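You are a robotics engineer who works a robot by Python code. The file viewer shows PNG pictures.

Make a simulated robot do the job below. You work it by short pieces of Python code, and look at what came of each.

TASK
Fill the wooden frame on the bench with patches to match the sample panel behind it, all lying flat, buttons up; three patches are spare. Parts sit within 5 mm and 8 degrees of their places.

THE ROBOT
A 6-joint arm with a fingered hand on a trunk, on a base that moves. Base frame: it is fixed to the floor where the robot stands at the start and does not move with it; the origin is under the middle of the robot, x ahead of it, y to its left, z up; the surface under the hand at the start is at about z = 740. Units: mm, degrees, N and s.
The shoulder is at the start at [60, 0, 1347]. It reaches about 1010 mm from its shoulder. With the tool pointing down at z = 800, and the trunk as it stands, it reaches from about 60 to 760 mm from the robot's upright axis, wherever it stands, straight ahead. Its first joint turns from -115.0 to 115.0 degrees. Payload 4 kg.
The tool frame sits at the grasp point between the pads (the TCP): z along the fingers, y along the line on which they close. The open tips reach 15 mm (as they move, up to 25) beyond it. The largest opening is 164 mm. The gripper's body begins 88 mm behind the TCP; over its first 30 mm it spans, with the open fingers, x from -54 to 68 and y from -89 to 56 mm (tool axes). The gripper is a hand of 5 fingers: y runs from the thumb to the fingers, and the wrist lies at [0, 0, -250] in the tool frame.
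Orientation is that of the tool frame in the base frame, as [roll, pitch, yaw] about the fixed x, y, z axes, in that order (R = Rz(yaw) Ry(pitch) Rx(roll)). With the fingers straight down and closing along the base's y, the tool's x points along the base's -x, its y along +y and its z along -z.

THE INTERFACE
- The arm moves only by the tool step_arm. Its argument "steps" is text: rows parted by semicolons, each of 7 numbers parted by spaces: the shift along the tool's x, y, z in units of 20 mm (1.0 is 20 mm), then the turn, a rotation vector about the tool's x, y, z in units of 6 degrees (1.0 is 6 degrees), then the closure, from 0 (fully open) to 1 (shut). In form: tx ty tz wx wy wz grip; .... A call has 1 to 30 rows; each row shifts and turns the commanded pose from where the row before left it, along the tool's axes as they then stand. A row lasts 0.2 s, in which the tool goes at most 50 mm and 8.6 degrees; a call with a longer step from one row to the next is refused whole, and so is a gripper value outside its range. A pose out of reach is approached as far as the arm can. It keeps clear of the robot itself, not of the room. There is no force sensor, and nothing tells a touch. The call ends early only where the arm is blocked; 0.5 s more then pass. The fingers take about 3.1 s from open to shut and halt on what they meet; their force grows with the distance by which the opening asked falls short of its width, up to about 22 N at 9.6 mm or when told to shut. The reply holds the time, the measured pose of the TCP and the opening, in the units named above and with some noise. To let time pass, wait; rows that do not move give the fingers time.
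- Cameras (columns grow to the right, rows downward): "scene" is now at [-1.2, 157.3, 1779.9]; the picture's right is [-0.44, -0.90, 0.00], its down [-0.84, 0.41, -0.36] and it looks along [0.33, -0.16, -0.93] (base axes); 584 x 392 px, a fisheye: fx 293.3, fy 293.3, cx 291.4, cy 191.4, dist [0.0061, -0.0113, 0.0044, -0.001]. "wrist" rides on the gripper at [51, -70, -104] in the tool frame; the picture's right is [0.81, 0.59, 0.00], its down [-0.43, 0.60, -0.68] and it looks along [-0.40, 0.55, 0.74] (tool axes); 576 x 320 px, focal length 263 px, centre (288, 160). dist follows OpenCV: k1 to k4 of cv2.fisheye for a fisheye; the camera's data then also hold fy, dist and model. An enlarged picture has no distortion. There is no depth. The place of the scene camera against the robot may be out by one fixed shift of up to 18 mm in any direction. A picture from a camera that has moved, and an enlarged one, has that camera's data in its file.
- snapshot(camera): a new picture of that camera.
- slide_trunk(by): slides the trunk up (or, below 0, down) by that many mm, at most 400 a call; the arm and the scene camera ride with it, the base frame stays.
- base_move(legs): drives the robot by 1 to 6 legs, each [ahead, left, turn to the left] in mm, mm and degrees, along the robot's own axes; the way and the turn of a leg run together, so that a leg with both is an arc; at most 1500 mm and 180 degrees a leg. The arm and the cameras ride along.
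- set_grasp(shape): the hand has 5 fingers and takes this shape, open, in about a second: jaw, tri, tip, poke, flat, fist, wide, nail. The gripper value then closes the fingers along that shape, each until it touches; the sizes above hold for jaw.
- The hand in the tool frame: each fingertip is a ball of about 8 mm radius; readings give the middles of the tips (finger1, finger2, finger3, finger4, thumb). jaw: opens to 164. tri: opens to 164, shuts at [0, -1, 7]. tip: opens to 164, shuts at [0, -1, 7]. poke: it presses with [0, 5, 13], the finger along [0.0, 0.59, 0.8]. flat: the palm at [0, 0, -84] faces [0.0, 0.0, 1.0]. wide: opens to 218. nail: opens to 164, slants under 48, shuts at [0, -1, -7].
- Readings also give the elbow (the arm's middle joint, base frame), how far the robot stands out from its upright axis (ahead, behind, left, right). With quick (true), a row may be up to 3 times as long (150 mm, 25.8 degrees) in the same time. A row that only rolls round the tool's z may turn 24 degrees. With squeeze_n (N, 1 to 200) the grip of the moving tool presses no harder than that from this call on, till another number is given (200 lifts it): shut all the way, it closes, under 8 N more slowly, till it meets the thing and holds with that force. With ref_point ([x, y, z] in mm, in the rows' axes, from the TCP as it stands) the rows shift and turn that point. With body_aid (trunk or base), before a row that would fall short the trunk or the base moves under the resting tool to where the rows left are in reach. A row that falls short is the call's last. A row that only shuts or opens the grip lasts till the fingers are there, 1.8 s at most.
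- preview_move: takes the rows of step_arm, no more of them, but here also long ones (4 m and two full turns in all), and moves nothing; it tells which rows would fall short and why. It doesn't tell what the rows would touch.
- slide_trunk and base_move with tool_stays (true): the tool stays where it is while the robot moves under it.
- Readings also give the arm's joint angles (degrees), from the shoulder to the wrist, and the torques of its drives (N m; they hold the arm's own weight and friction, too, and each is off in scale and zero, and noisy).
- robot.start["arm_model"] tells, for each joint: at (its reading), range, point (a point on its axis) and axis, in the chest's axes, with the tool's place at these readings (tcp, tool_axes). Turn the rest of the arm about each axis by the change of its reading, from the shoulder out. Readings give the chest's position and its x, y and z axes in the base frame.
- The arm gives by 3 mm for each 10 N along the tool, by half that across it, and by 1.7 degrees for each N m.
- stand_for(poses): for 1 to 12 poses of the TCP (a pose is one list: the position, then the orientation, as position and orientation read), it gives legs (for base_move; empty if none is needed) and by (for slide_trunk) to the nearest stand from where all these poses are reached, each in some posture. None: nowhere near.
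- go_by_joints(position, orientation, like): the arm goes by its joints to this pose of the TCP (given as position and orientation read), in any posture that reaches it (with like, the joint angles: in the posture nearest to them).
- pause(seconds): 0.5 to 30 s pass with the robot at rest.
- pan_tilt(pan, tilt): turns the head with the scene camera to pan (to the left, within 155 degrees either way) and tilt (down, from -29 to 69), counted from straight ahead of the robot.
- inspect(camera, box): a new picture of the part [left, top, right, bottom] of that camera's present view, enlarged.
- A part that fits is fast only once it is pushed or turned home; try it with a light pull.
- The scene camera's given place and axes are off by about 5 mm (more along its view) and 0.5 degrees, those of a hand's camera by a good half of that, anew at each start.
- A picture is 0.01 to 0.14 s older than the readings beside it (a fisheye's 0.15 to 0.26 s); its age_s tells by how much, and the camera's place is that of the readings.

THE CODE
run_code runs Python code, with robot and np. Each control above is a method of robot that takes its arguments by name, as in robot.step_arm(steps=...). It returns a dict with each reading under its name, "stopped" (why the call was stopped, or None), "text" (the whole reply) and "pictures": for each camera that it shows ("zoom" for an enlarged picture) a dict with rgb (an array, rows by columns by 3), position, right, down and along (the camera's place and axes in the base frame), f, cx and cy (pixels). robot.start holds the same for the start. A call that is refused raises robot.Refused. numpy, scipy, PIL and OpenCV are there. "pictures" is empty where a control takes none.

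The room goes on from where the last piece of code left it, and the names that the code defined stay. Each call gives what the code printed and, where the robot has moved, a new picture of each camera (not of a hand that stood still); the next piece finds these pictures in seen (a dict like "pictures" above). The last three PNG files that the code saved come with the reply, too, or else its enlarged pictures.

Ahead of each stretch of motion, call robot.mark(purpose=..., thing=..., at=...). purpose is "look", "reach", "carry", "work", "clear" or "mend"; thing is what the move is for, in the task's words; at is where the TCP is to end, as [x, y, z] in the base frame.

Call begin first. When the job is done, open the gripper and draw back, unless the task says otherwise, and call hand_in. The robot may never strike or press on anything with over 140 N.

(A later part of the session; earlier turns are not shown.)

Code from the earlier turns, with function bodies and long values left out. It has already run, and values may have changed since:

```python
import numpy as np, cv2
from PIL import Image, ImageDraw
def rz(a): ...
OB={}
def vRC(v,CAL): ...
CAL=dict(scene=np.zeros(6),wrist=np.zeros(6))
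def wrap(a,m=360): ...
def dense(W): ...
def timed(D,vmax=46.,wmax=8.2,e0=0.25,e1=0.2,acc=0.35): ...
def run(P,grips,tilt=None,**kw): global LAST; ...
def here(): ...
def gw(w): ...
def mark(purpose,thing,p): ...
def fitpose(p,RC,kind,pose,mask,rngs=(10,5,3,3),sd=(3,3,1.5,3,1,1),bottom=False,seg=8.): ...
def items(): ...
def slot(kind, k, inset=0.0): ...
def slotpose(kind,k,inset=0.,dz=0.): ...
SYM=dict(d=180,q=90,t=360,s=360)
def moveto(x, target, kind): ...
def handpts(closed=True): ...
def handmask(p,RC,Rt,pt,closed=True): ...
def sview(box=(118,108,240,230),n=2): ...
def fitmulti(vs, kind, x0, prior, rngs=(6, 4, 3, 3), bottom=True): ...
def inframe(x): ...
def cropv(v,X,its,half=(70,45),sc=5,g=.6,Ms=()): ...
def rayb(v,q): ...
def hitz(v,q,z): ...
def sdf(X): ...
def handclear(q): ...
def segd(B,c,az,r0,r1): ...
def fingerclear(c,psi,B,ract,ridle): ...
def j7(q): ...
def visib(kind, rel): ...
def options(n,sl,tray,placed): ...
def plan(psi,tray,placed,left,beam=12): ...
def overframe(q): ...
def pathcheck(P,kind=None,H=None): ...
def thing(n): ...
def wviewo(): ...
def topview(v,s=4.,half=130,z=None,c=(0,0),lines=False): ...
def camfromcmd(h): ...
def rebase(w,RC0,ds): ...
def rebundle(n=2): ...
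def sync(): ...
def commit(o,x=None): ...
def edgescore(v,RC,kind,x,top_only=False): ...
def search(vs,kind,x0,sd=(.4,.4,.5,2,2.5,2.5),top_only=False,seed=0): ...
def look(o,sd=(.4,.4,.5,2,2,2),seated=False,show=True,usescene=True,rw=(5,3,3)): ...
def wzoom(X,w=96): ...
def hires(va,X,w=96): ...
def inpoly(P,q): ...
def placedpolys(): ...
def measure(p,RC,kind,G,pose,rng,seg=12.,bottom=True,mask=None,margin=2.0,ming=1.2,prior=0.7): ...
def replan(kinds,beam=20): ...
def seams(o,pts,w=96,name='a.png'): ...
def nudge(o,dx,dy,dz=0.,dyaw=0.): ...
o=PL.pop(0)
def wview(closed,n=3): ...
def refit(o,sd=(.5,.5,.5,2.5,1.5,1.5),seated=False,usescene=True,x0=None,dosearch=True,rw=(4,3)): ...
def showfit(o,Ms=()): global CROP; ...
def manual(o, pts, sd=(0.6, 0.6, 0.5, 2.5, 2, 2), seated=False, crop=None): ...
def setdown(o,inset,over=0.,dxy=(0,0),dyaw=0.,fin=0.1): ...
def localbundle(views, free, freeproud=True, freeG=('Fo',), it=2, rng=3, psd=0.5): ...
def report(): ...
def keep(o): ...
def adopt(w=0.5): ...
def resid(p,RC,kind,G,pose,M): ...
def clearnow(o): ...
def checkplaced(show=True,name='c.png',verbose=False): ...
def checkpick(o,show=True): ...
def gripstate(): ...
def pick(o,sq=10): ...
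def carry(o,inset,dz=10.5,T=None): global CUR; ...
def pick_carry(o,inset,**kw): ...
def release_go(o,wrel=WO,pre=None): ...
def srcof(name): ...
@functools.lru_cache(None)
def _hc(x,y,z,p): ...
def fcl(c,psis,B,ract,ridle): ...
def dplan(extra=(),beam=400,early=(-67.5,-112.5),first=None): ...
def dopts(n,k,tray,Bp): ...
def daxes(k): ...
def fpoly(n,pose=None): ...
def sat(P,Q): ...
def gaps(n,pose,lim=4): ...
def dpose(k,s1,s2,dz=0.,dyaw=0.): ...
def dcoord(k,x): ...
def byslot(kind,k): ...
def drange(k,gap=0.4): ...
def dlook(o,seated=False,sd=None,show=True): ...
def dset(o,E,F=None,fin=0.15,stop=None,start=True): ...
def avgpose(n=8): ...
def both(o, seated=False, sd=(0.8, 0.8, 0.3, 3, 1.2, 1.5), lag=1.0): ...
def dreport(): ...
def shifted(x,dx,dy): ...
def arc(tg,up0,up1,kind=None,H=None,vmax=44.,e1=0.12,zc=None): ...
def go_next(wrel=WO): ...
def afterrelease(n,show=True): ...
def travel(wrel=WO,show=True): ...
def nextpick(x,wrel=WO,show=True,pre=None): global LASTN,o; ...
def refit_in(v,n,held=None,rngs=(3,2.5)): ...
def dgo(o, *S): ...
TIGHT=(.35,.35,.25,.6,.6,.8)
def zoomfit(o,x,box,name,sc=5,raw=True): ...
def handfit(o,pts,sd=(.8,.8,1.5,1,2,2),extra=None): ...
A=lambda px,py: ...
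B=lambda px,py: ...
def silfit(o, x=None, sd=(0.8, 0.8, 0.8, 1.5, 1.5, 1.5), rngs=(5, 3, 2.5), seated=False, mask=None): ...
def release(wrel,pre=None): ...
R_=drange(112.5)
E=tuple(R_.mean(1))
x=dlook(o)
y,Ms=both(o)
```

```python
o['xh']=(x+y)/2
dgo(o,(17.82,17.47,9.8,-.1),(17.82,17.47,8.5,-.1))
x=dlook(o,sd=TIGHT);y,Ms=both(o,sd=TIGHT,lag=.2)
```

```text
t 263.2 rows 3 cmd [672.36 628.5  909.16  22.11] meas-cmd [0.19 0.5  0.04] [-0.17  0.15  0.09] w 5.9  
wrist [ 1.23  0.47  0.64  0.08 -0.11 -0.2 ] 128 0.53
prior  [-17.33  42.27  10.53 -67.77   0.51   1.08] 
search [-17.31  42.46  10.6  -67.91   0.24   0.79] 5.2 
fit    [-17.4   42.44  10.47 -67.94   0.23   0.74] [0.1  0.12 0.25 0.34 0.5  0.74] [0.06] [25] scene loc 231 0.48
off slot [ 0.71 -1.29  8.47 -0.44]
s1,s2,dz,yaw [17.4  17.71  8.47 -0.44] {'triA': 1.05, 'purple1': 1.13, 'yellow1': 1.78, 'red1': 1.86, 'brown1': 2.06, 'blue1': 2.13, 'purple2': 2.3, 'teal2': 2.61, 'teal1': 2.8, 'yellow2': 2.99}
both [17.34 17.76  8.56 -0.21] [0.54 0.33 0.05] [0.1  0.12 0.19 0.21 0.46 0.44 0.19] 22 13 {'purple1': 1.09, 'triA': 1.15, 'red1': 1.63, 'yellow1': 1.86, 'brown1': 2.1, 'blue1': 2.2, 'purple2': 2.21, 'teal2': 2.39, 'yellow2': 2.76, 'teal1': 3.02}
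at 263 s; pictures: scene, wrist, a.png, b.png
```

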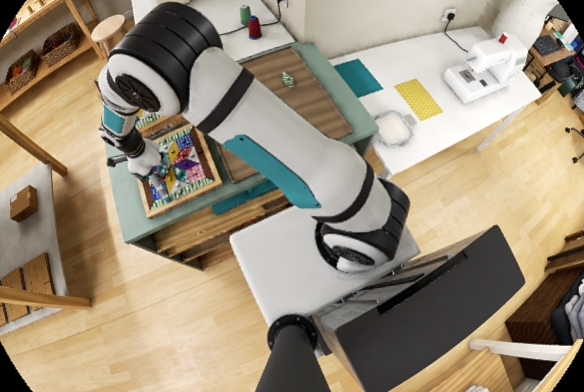

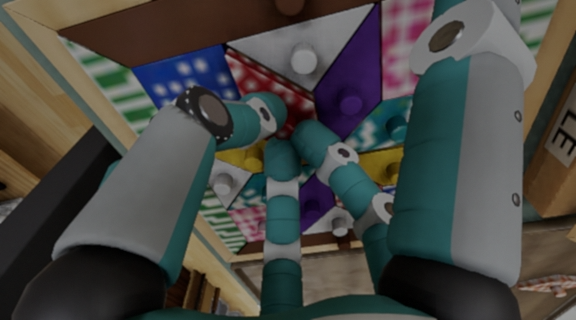

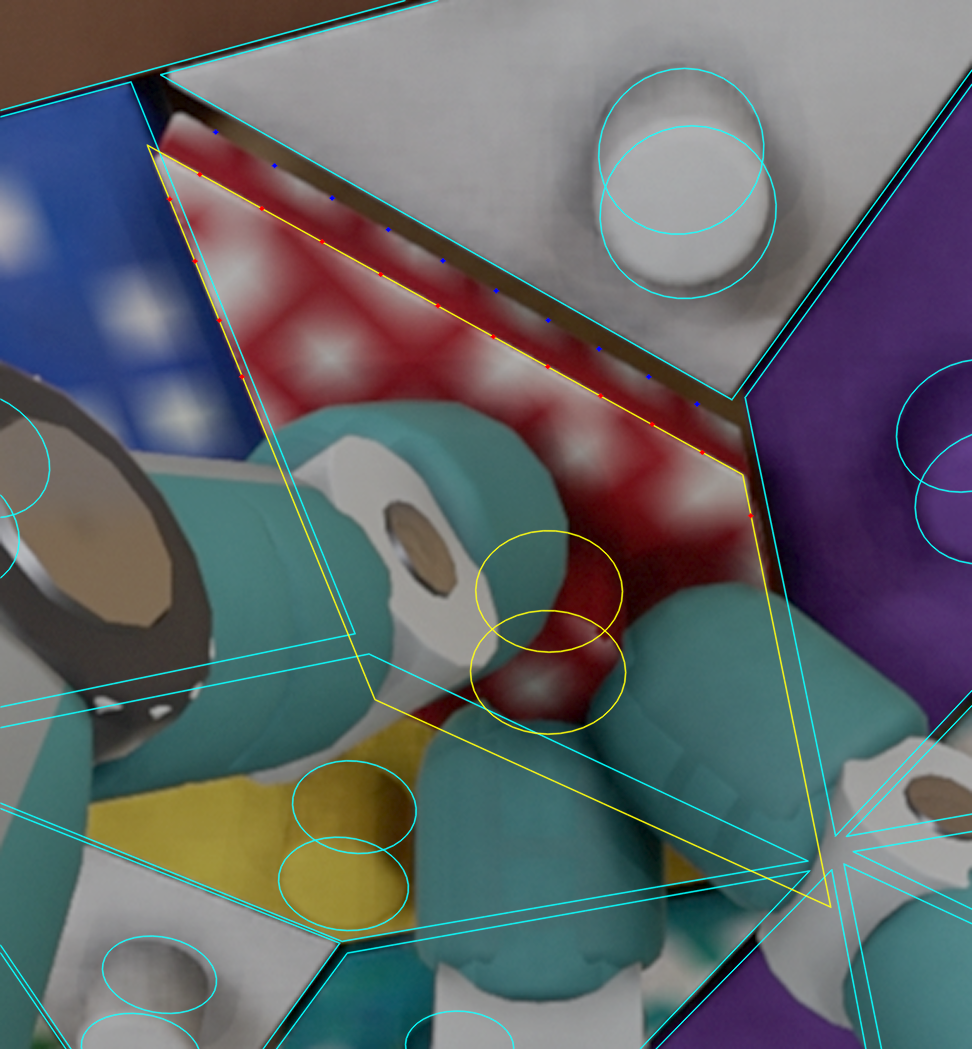

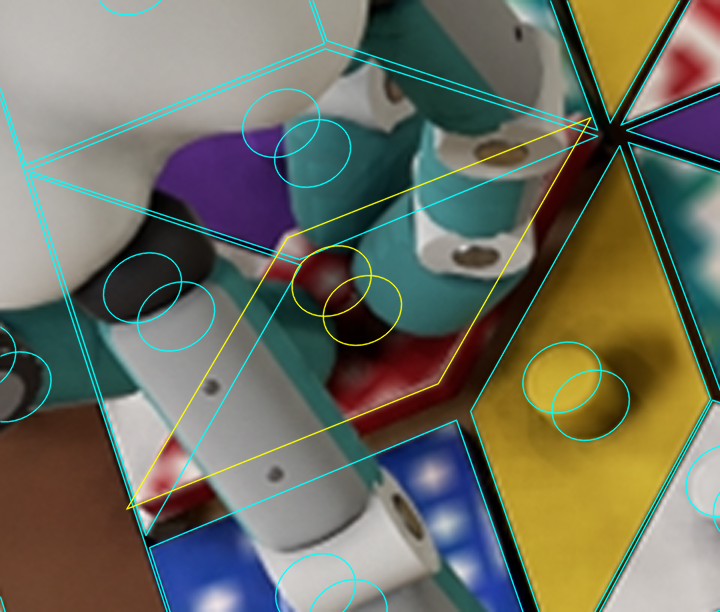

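```python
o['xh']=(x+y)/2
dgo(o,(17.65,17.55,6.6,-.2),(17.65,17.55,3.8,-.2))
x=dlook(o,sd=TIGHT,seated=True,show=False);H1=o['H'];print('in hand moved',(o['H'][1]-o['H0'][1]).round(2),x[4:].round(2),gripstate())
if np.abs(o['H'][1]-o['H0'][1]).max()<0.5 and dcoord(112.5,x)[2]<4.8:
    dgo(o,(17.65,17.55,1.6,-.2),(17.65,17.55,0.15,-.2));x=dlook(o,seated=True);print(gripstate())
else: showfit(o)
```

```text
t 264.0 rows 3 cmd [672.08 628.51 904.45  22.24] meas-cmd [ 0.63  1.51 -1.25] [-0.17  0.15 -0.04] w 5.9  
wrist [ 0.46  0.29  0.63  0.08 -0.19 -0.11] 123 0.55
prior  [-18.55  42.82   5.64 -67.93   0.23   0.74] 
search [-18.42  42.85   5.79 -67.84   0.46   0.72] 6.2 
fit    [-18.55  42.82   5.63 -67.95   0.2    0.74] [0.1  0.16 0.25 0.36 0.66 0.82] [0.06] [15] scene loc 228 0.48
off slot [-0.43 -0.91  3.63 -0.45]
s1,s2,dz,yaw [18.55 17.17  3.63 -0.45] {'blue1': 0.98, 'yellow1': 1.22, 'triA': 1.58, 'brown1': 1.67, 'purple1': 2.27, 'teal1': 2.68, 'red1': 3.02, 'purple2': 3.38, 'teal2': 3.77}
in hand moved [ 0.   -0.    0.01] [0.2  0.74] (array([11.56633045, 11.60387866, 10.60188662]), array([7.3, 7.1, 7. ]))
t 264.7 rows 3 cmd [672.98 628.16 900.97  22.49] meas-cmd [ 0.7   0.4  -0.27] [-0.17  0.15 -0.29] w 5.9  
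wrist [ 1.07  0.99  1.01  0.05 -0.37  0.05] 122 0.55
prior  [-17.63  41.63   2.38 -67.94   0.16   0.73] 
search [-17.47  41.81   2.41 -67.08   0.29   1.33] 6.1 
fit    [-17.51  41.8    2.42 -67.12   0.11   1.3 ] [0.11 0.2  0.22 0.6  0.84 1.4 ] [0.11] [15] scene loc 226 0.48
off slot [ 0.6  -1.93  0.42  0.38]
s1,s2,dz,yaw [17.51 17.17  0.42  0.38] {'purple1': 1.12, 'yellow1': 1.2, 'red1': 1.36, 'blue1': 1.6, 'purple2': 1.68, 'triA': 1.78, 'teal2': 2.16, 'yellow2': 2.5, 'teal1': 2.86, 'brown1': 2.94}
(array([11.56633045, 10.58017013, 10.60188662]), array([7.3, 6.9, 7. ]))
at 265 s; pictures: scene, wrist, a.png, b.png
```

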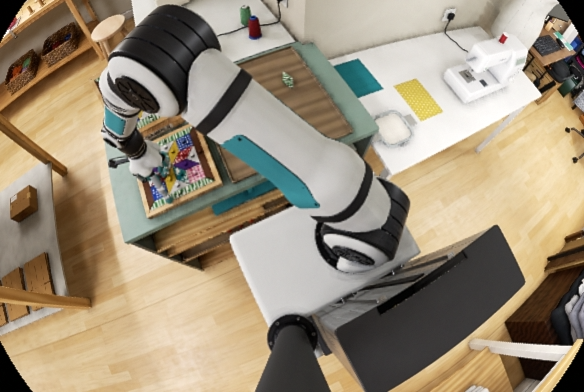

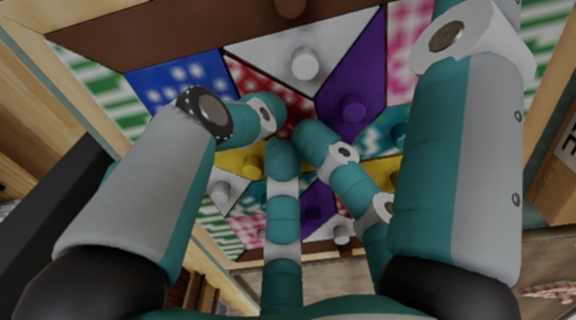

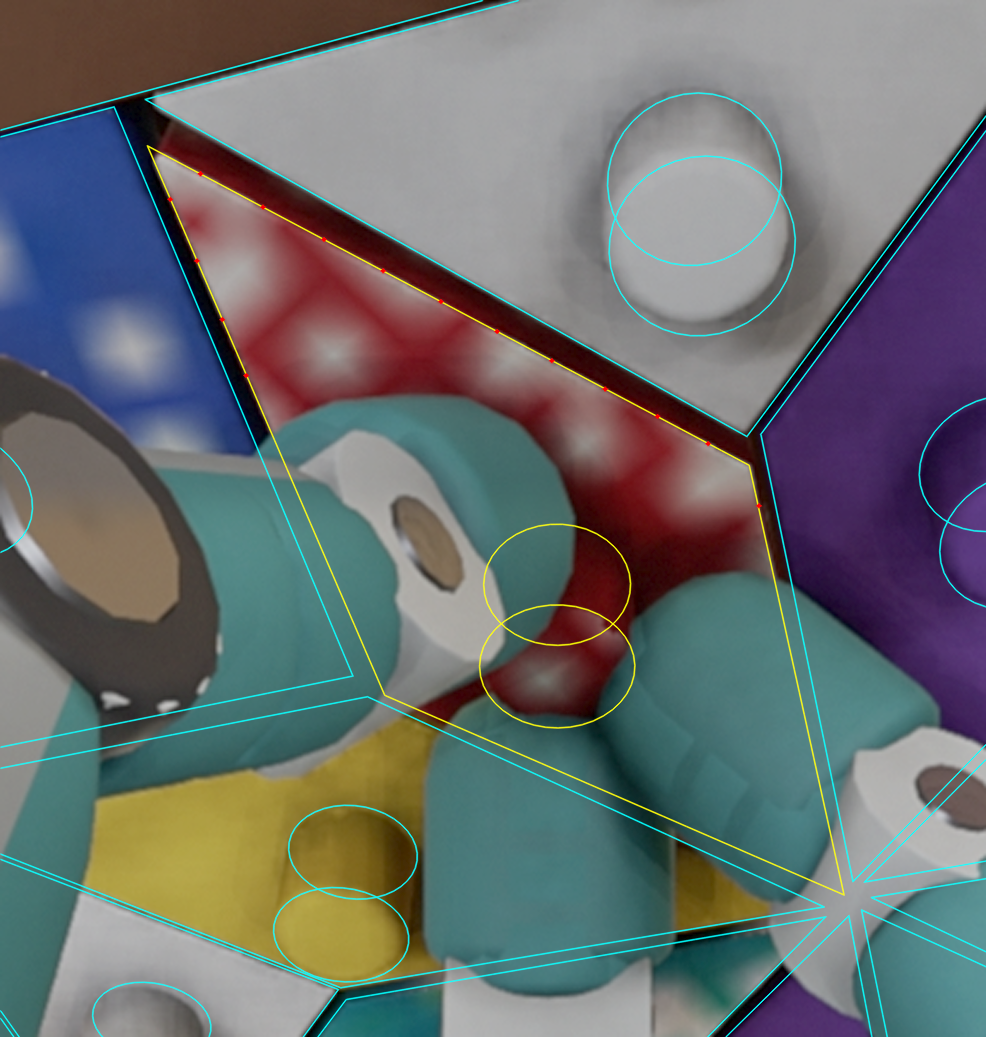

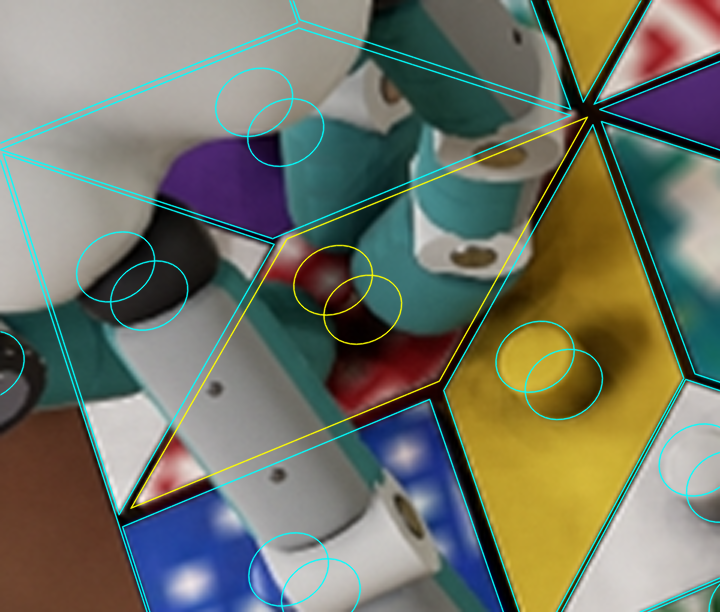

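```python
keep(o);commit(o,x);LASTN=o['n'];release(20);afterrelease(LASTN,show=False)
h=here();tg=np.array([590.,400.,1030.,40.])
P=timed(dense([[*h,0],[h[0],h[1],965,h[3],50,60],[*tg,0]]),vmax=44,e0=.22,e1=.25,acc=.3);print(pathcheck(P),len(P),P.round(0))
g=np.where(P[:,2]>935,0.,gw(20));mark('clear','red diamond patch',tg);run(P,g)
if LAST['width']<150: run([tg],0.)
vs=checkplaced(verbose=True);dreport()
```

```text
t 266.3 rows 2 cmd [672.98 628.16 901.26  22.49] meas-cmd [ 0.76  0.53 -0.46] [-0.08  0.18 -0.29] w 19.7  
released [18.8 17.9 18.5] [6.2 7.3 7. ]
released red2 [17.07 17.63 -0.    1.06] kept [17.51 17.17 -0.    0.38] 16 0.19 [0.08 0.1  0.15] loc 145 0.55
(73.6, 99.0, 108) 10 [[ 673.  628.  910.   22.]
 [ 672.  626.  932.   23.]
 [ 666.  610.  961.   24.]
 [ 654.  576.  980.   27.]
 [ 640.  538.  991.   29.]
 [ 626.  500. 1001.   32.]
 [ 613.  462. 1012.   35.]
 [ 601.  430. 1021.   38.]
 [ 593.  409. 1027.   39.]
 [ 590.  400. 1030.   40.]]
t 268.8 rows 10 cmd [ 590.  400. 1030.   40.] meas-cmd [-0.88 -0.29  2.2 ] [0.15 0.13 0.2 ] w 136.4  
t 269.3 rows 1 cmd [ 590.  400. 1030.   40.] meas-cmd [-0.51 -0.15  2.4 ] [-0.14  0.01  0.  ] w 163.2  
   teal1 -157.5 off slot [-0.1  -1.06 -0.28] vs kept [ 0.07 -0.05 -0.24] 32 0.5
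   purple1 67.5 off slot [-0.16 -0.07 -0.31] vs kept [-0.43 -0.48 -0.48] 31 1.0
   red1 -67.5 off slot [0.76 0.04 0.06] vs kept [ 0.08 -0.14  0.05] 32 0.28
   purple2 -112.5 off slot [ 0.43 -0.11 -0.74] vs kept [-0.01  0.   -0.07] 32 0.59
   teal2 22.5 off slot [ 0.1   0.94 -0.14] vs kept [-0.3  -0.03  0.1 ] 32 0.61
   red2 112.5 off slot [ 0.96 -1.63  0.93] vs kept [-0.09  0.09 -0.13] 32 0.14
   yellow2 -22.5 off slot [ 0.76 -0.32 -0.84] vs kept [ 0.29 -0.31 -0.12] 20 0.36
   yellow1 157.5 off slot [ 0.08 -0.85 -0.53] vs kept [ 0.04  0.04 -0.08] 32 0.38
   pink1 -135 off slot [0.33 0.12 0.03] vs kept [ 0.14 -0.02 -0.01] 32 0.55
   blue1 135 off slot [ 0.34 -0.21 -0.08] vs kept [ 0.05 -0.09  0.11] 32 0.73
   pink2 45 off slot [-0.24 -0.05 -0.08] vs kept [ 0.14  0.14 -0.09] 32 0.4
   blue2 -45 off slot [0.29 0.55 0.2 ] vs kept [0.7  0.19 0.05] 13 0.35
   triA 90 off slot [-0.21 -0.14  0.02] vs kept [-0.26  0.19  0.15] 25 0.29
   triB 0 off slot [-0.2   0.41  0.33] vs kept [ 0.01 -0.03  0.49] 14 0.37
   triC -90 off slot [0.06 0.12 0.05] vs kept [ 0.05 -0.16  0.09] 25 0.33
   triD 180 off slot [ 0.05 -0.36  0.03] vs kept [-0.29 -0.12 -0.04] 23 0.77
   green1 180 off slot [-0.24  0.14 -0.18] vs kept [-0.24 -0.06 -0.18] 35 0.34
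   brown1 90 off slot [-0.21  0.7   0.24] vs kept [0.23 0.65 0.24] 38 0.47
   green2 0 off slot [ 0.84  1.62 -0.16] vs kept [ 0.94  1.27 -0.16] 19 0.32
   brown2 -90 off slot [-0.35 -0.63  0.33] vs kept [-0.95 -0.69  0.33] 29 0.64
teal1 -157.5 [19.13 17.51 -0.   -0.05] scene [19.17 17.43 -0.   -0.28] {'pink1': 0.5, 'green1': 0.68, 'triD': 1.2, 'purple2': 1.35, 'yellow1': 1.39}
purple1 67.5 [18.39 18.21 -0.    0.17] scene [17.96 18.18 -0.   -0.31] {'red2': 0.19, 'brown1': 0.44, 'triA': 0.51, 'teal2': 0.97, 'pink2': 1.0, 'purple2': 2.46}
red1 -67.5 [18.79 17.51 -0.    0.01] scene [18.87 17.55 -0.    0.06] {'blue2': 0.53, 'brown2': 0.98, 'yellow2': 1.26, 'red2': 1.3, 'purple2': 1.31, 'triC': 1.5}
purple2 -112.5 [17.67 18.51 -0.   -0.67] scene [17.68 18.5  -0.   -0.74] {'triC': 0.45, 'brown2': 0.89, 'red1': 1.31, 'teal1': 1.35, 'pink1': 1.39, 'purple1': 2.46}
teal2 22.5 [19.09 17.71 -0.   -0.24] scene [19.05 17.52 -0.   -0.14] {'green2': 0.27, 'pink2': 0.48, 'triB': 0.95, 'purple1': 0.97, 'red2': 1.22, 'yellow2': 2.2}
red2 112.5 [17.07 17.63 -0.    1.06] scene [17.15 17.64 -0.    0.93] {'purple1': 0.19, 'teal2': 1.22, 'triA': 1.25, 'red1': 1.3, 'yellow2': 1.54, 'blue1': 1.55, 'yellow1': 1.57}
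yellow2 -22.5 [18.12 18.44 -0.   -0.72] scene [18.43 18.42  0.   -0.84] {'green2': 0.5, 'blue2': 0.68, 'triB': 0.89, 'red1': 1.26, 'red2': 1.54, 'teal2': 2.2}
yellow1 157.5 [17.22 18.71 -0.   -0.46] scene [17.26 18.66 -0.   -0.53] {'triD': 0.37, 'green1': 1.03, 'teal1': 1.39, 'red2': 1.57, 'blue1': 2.16}
at 269 s; pictures: scene, wrist, c.png
```

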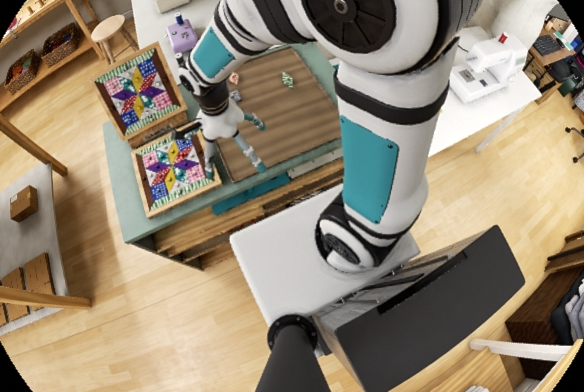

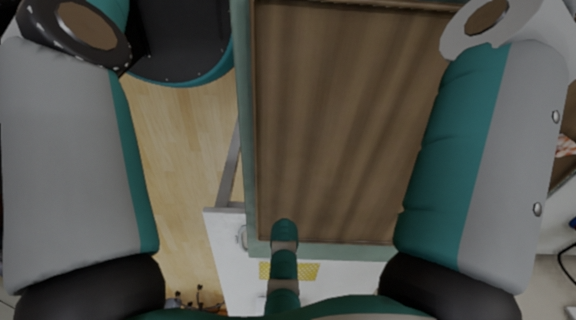

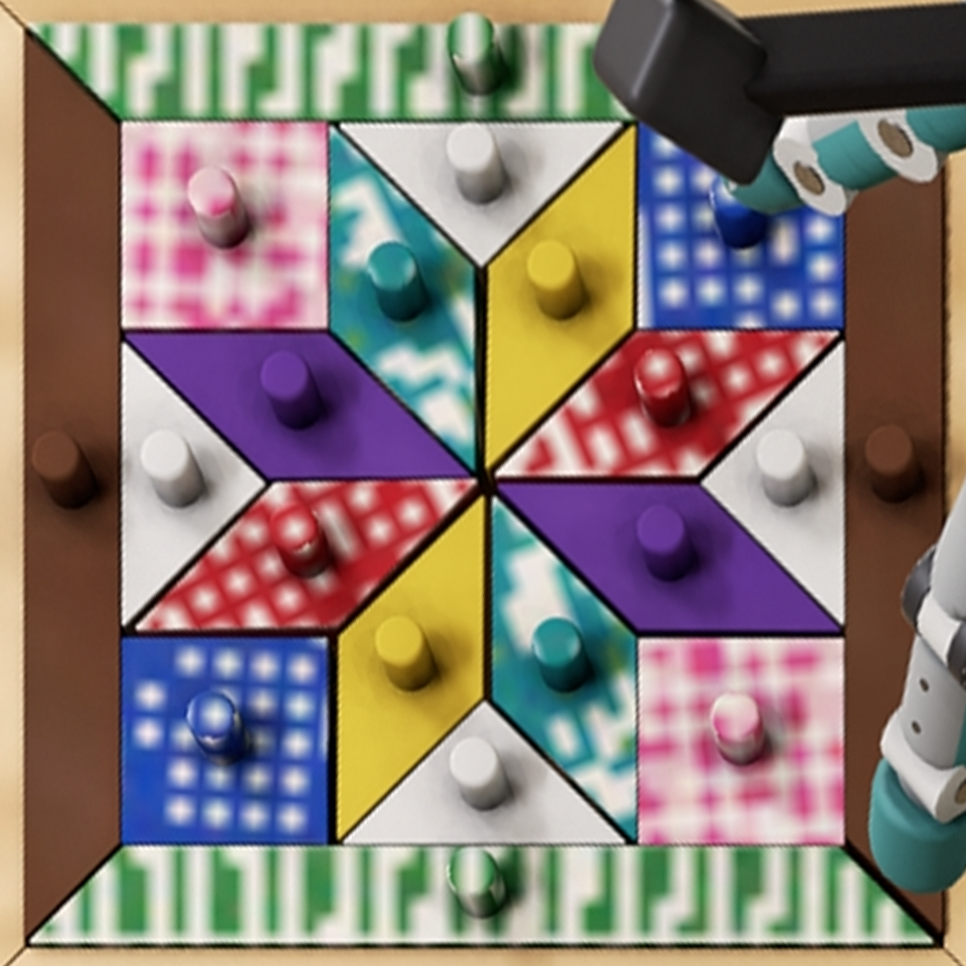

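```python
r=robot.inspect(camera='scene',box=[88,40,228,220]);im=r['pictures']['zoom']['rgb']
Image.fromarray(cv2.resize(im,None,fx=1200/im.shape[0],fy=1200/im.shape[0],interpolation=cv2.INTER_CUBIC)).save('b.png')
r=robot.inspect(camera='scene',box=[205,45,315,135]);im=r['pictures']['zoom']['rgb']
Image.fromarray(cv2.resize(im,None,fx=800/im.shape[0],fy=800/im.shape[0],interpolation=cv2.INTER_CUBIC)).save('a.png')
NOM=dict(s=97.36,q=60.36*2**.5,t=70.7,d=46.19)
for n,b in OB.items():
    if b.get('placed'):
        q=inframe(b['pose']);k=b['sl'][1];print(n,k,'off nominal mm',round(float(np.linalg.norm(q[:2]-rz(k)[:2,0]*NOM[b['kind']])),1),'deg',round(float(wrap(q[3]-slot(b['kind'],k)[2],SYM[b['kind']])),1))
RCs=vRC(vs,CAL)
for n in ('orange','grey','greend'):
    xx,M,sd,r2=fitpose(vs['p'],RCs,OB[n]['kind'],OB[n]['pose'],None if False else vs['mask'],rngs=(4,2.5),sd=(2,2,.02,2,.02,.02));print(n,(xx[:4]-OB[n]['pose']).round(2),len(M),round(r2,2))
print(LAST['width'],LAST['position'])
```

```text
teal1 -157.5 off nominal mm 1.9 deg -0.0
purple1 67.5 off nominal mm 1.6 deg 0.2
red1 -67.5 off nominal mm 1.4 deg 0.0
purple2 -112.5 off nominal mm 1.2 deg -0.7
teal2 22.5 off nominal mm 2.0 deg -0.2
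red2 112.5 off nominal mm 0.9 deg 1.1
yellow2 -22.5 off nominal mm 1.6 deg -0.7
yellow1 157.5 off nominal mm 1.1 deg -0.5
pink1 -135 off nominal mm 1.6 deg 0.0
blue1 135 off nominal mm 1.5 deg -0.2
pink2 45 off nominal mm 1.4 deg 0.0
blue2 -45 off nominal mm 1.3 deg 0.1
triA 90 off nominal mm 0.9 deg -0.1
triB 0 off nominal mm 1.1 deg -0.2
triC -90 off nominal mm 0.9 deg -0.0
triD 180 off nominal mm 0.9 deg 0.1
green1 180 off nominal mm 0.7 deg 0.0
brown1 90 off nominal mm 0.8 deg 0.0
green2 0 off nominal mm 0.6 deg 0.0
brown2 -90 off nominal mm 0.8 deg 0.0
orange [0. 0. 0. 0.] 0 99
grey [0. 0. 0. 0.] 0 99
greend [0. 0. 0. 0.] 0 99
163.2 [691.6, 170.5, 1032.4]
at 269 s; pictures: b.png, a.png
```

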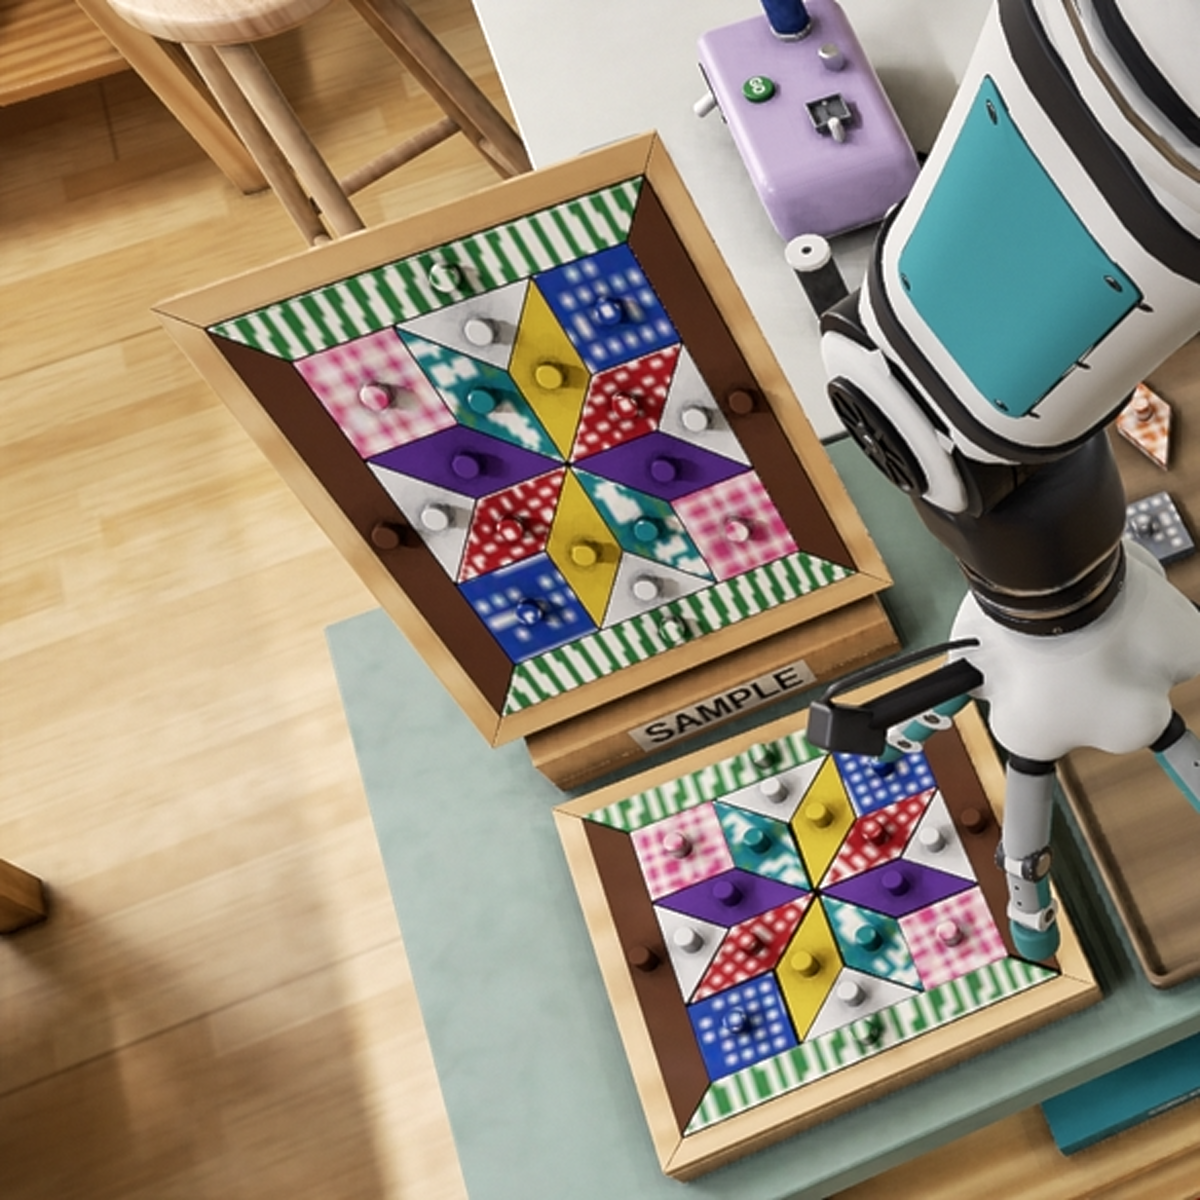

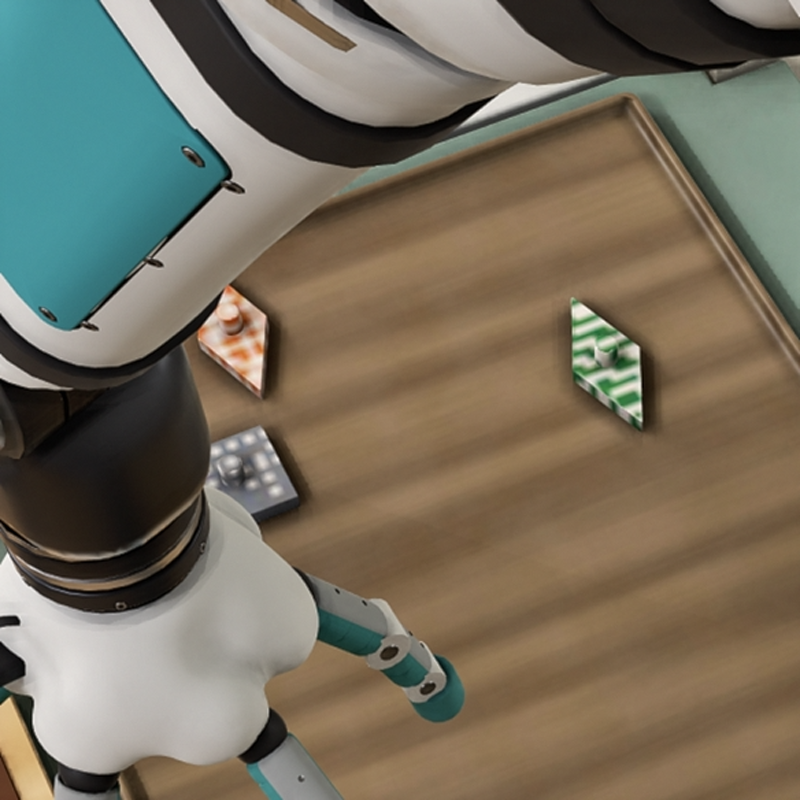

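Request:
hand_in()

```text
Handed in.
```

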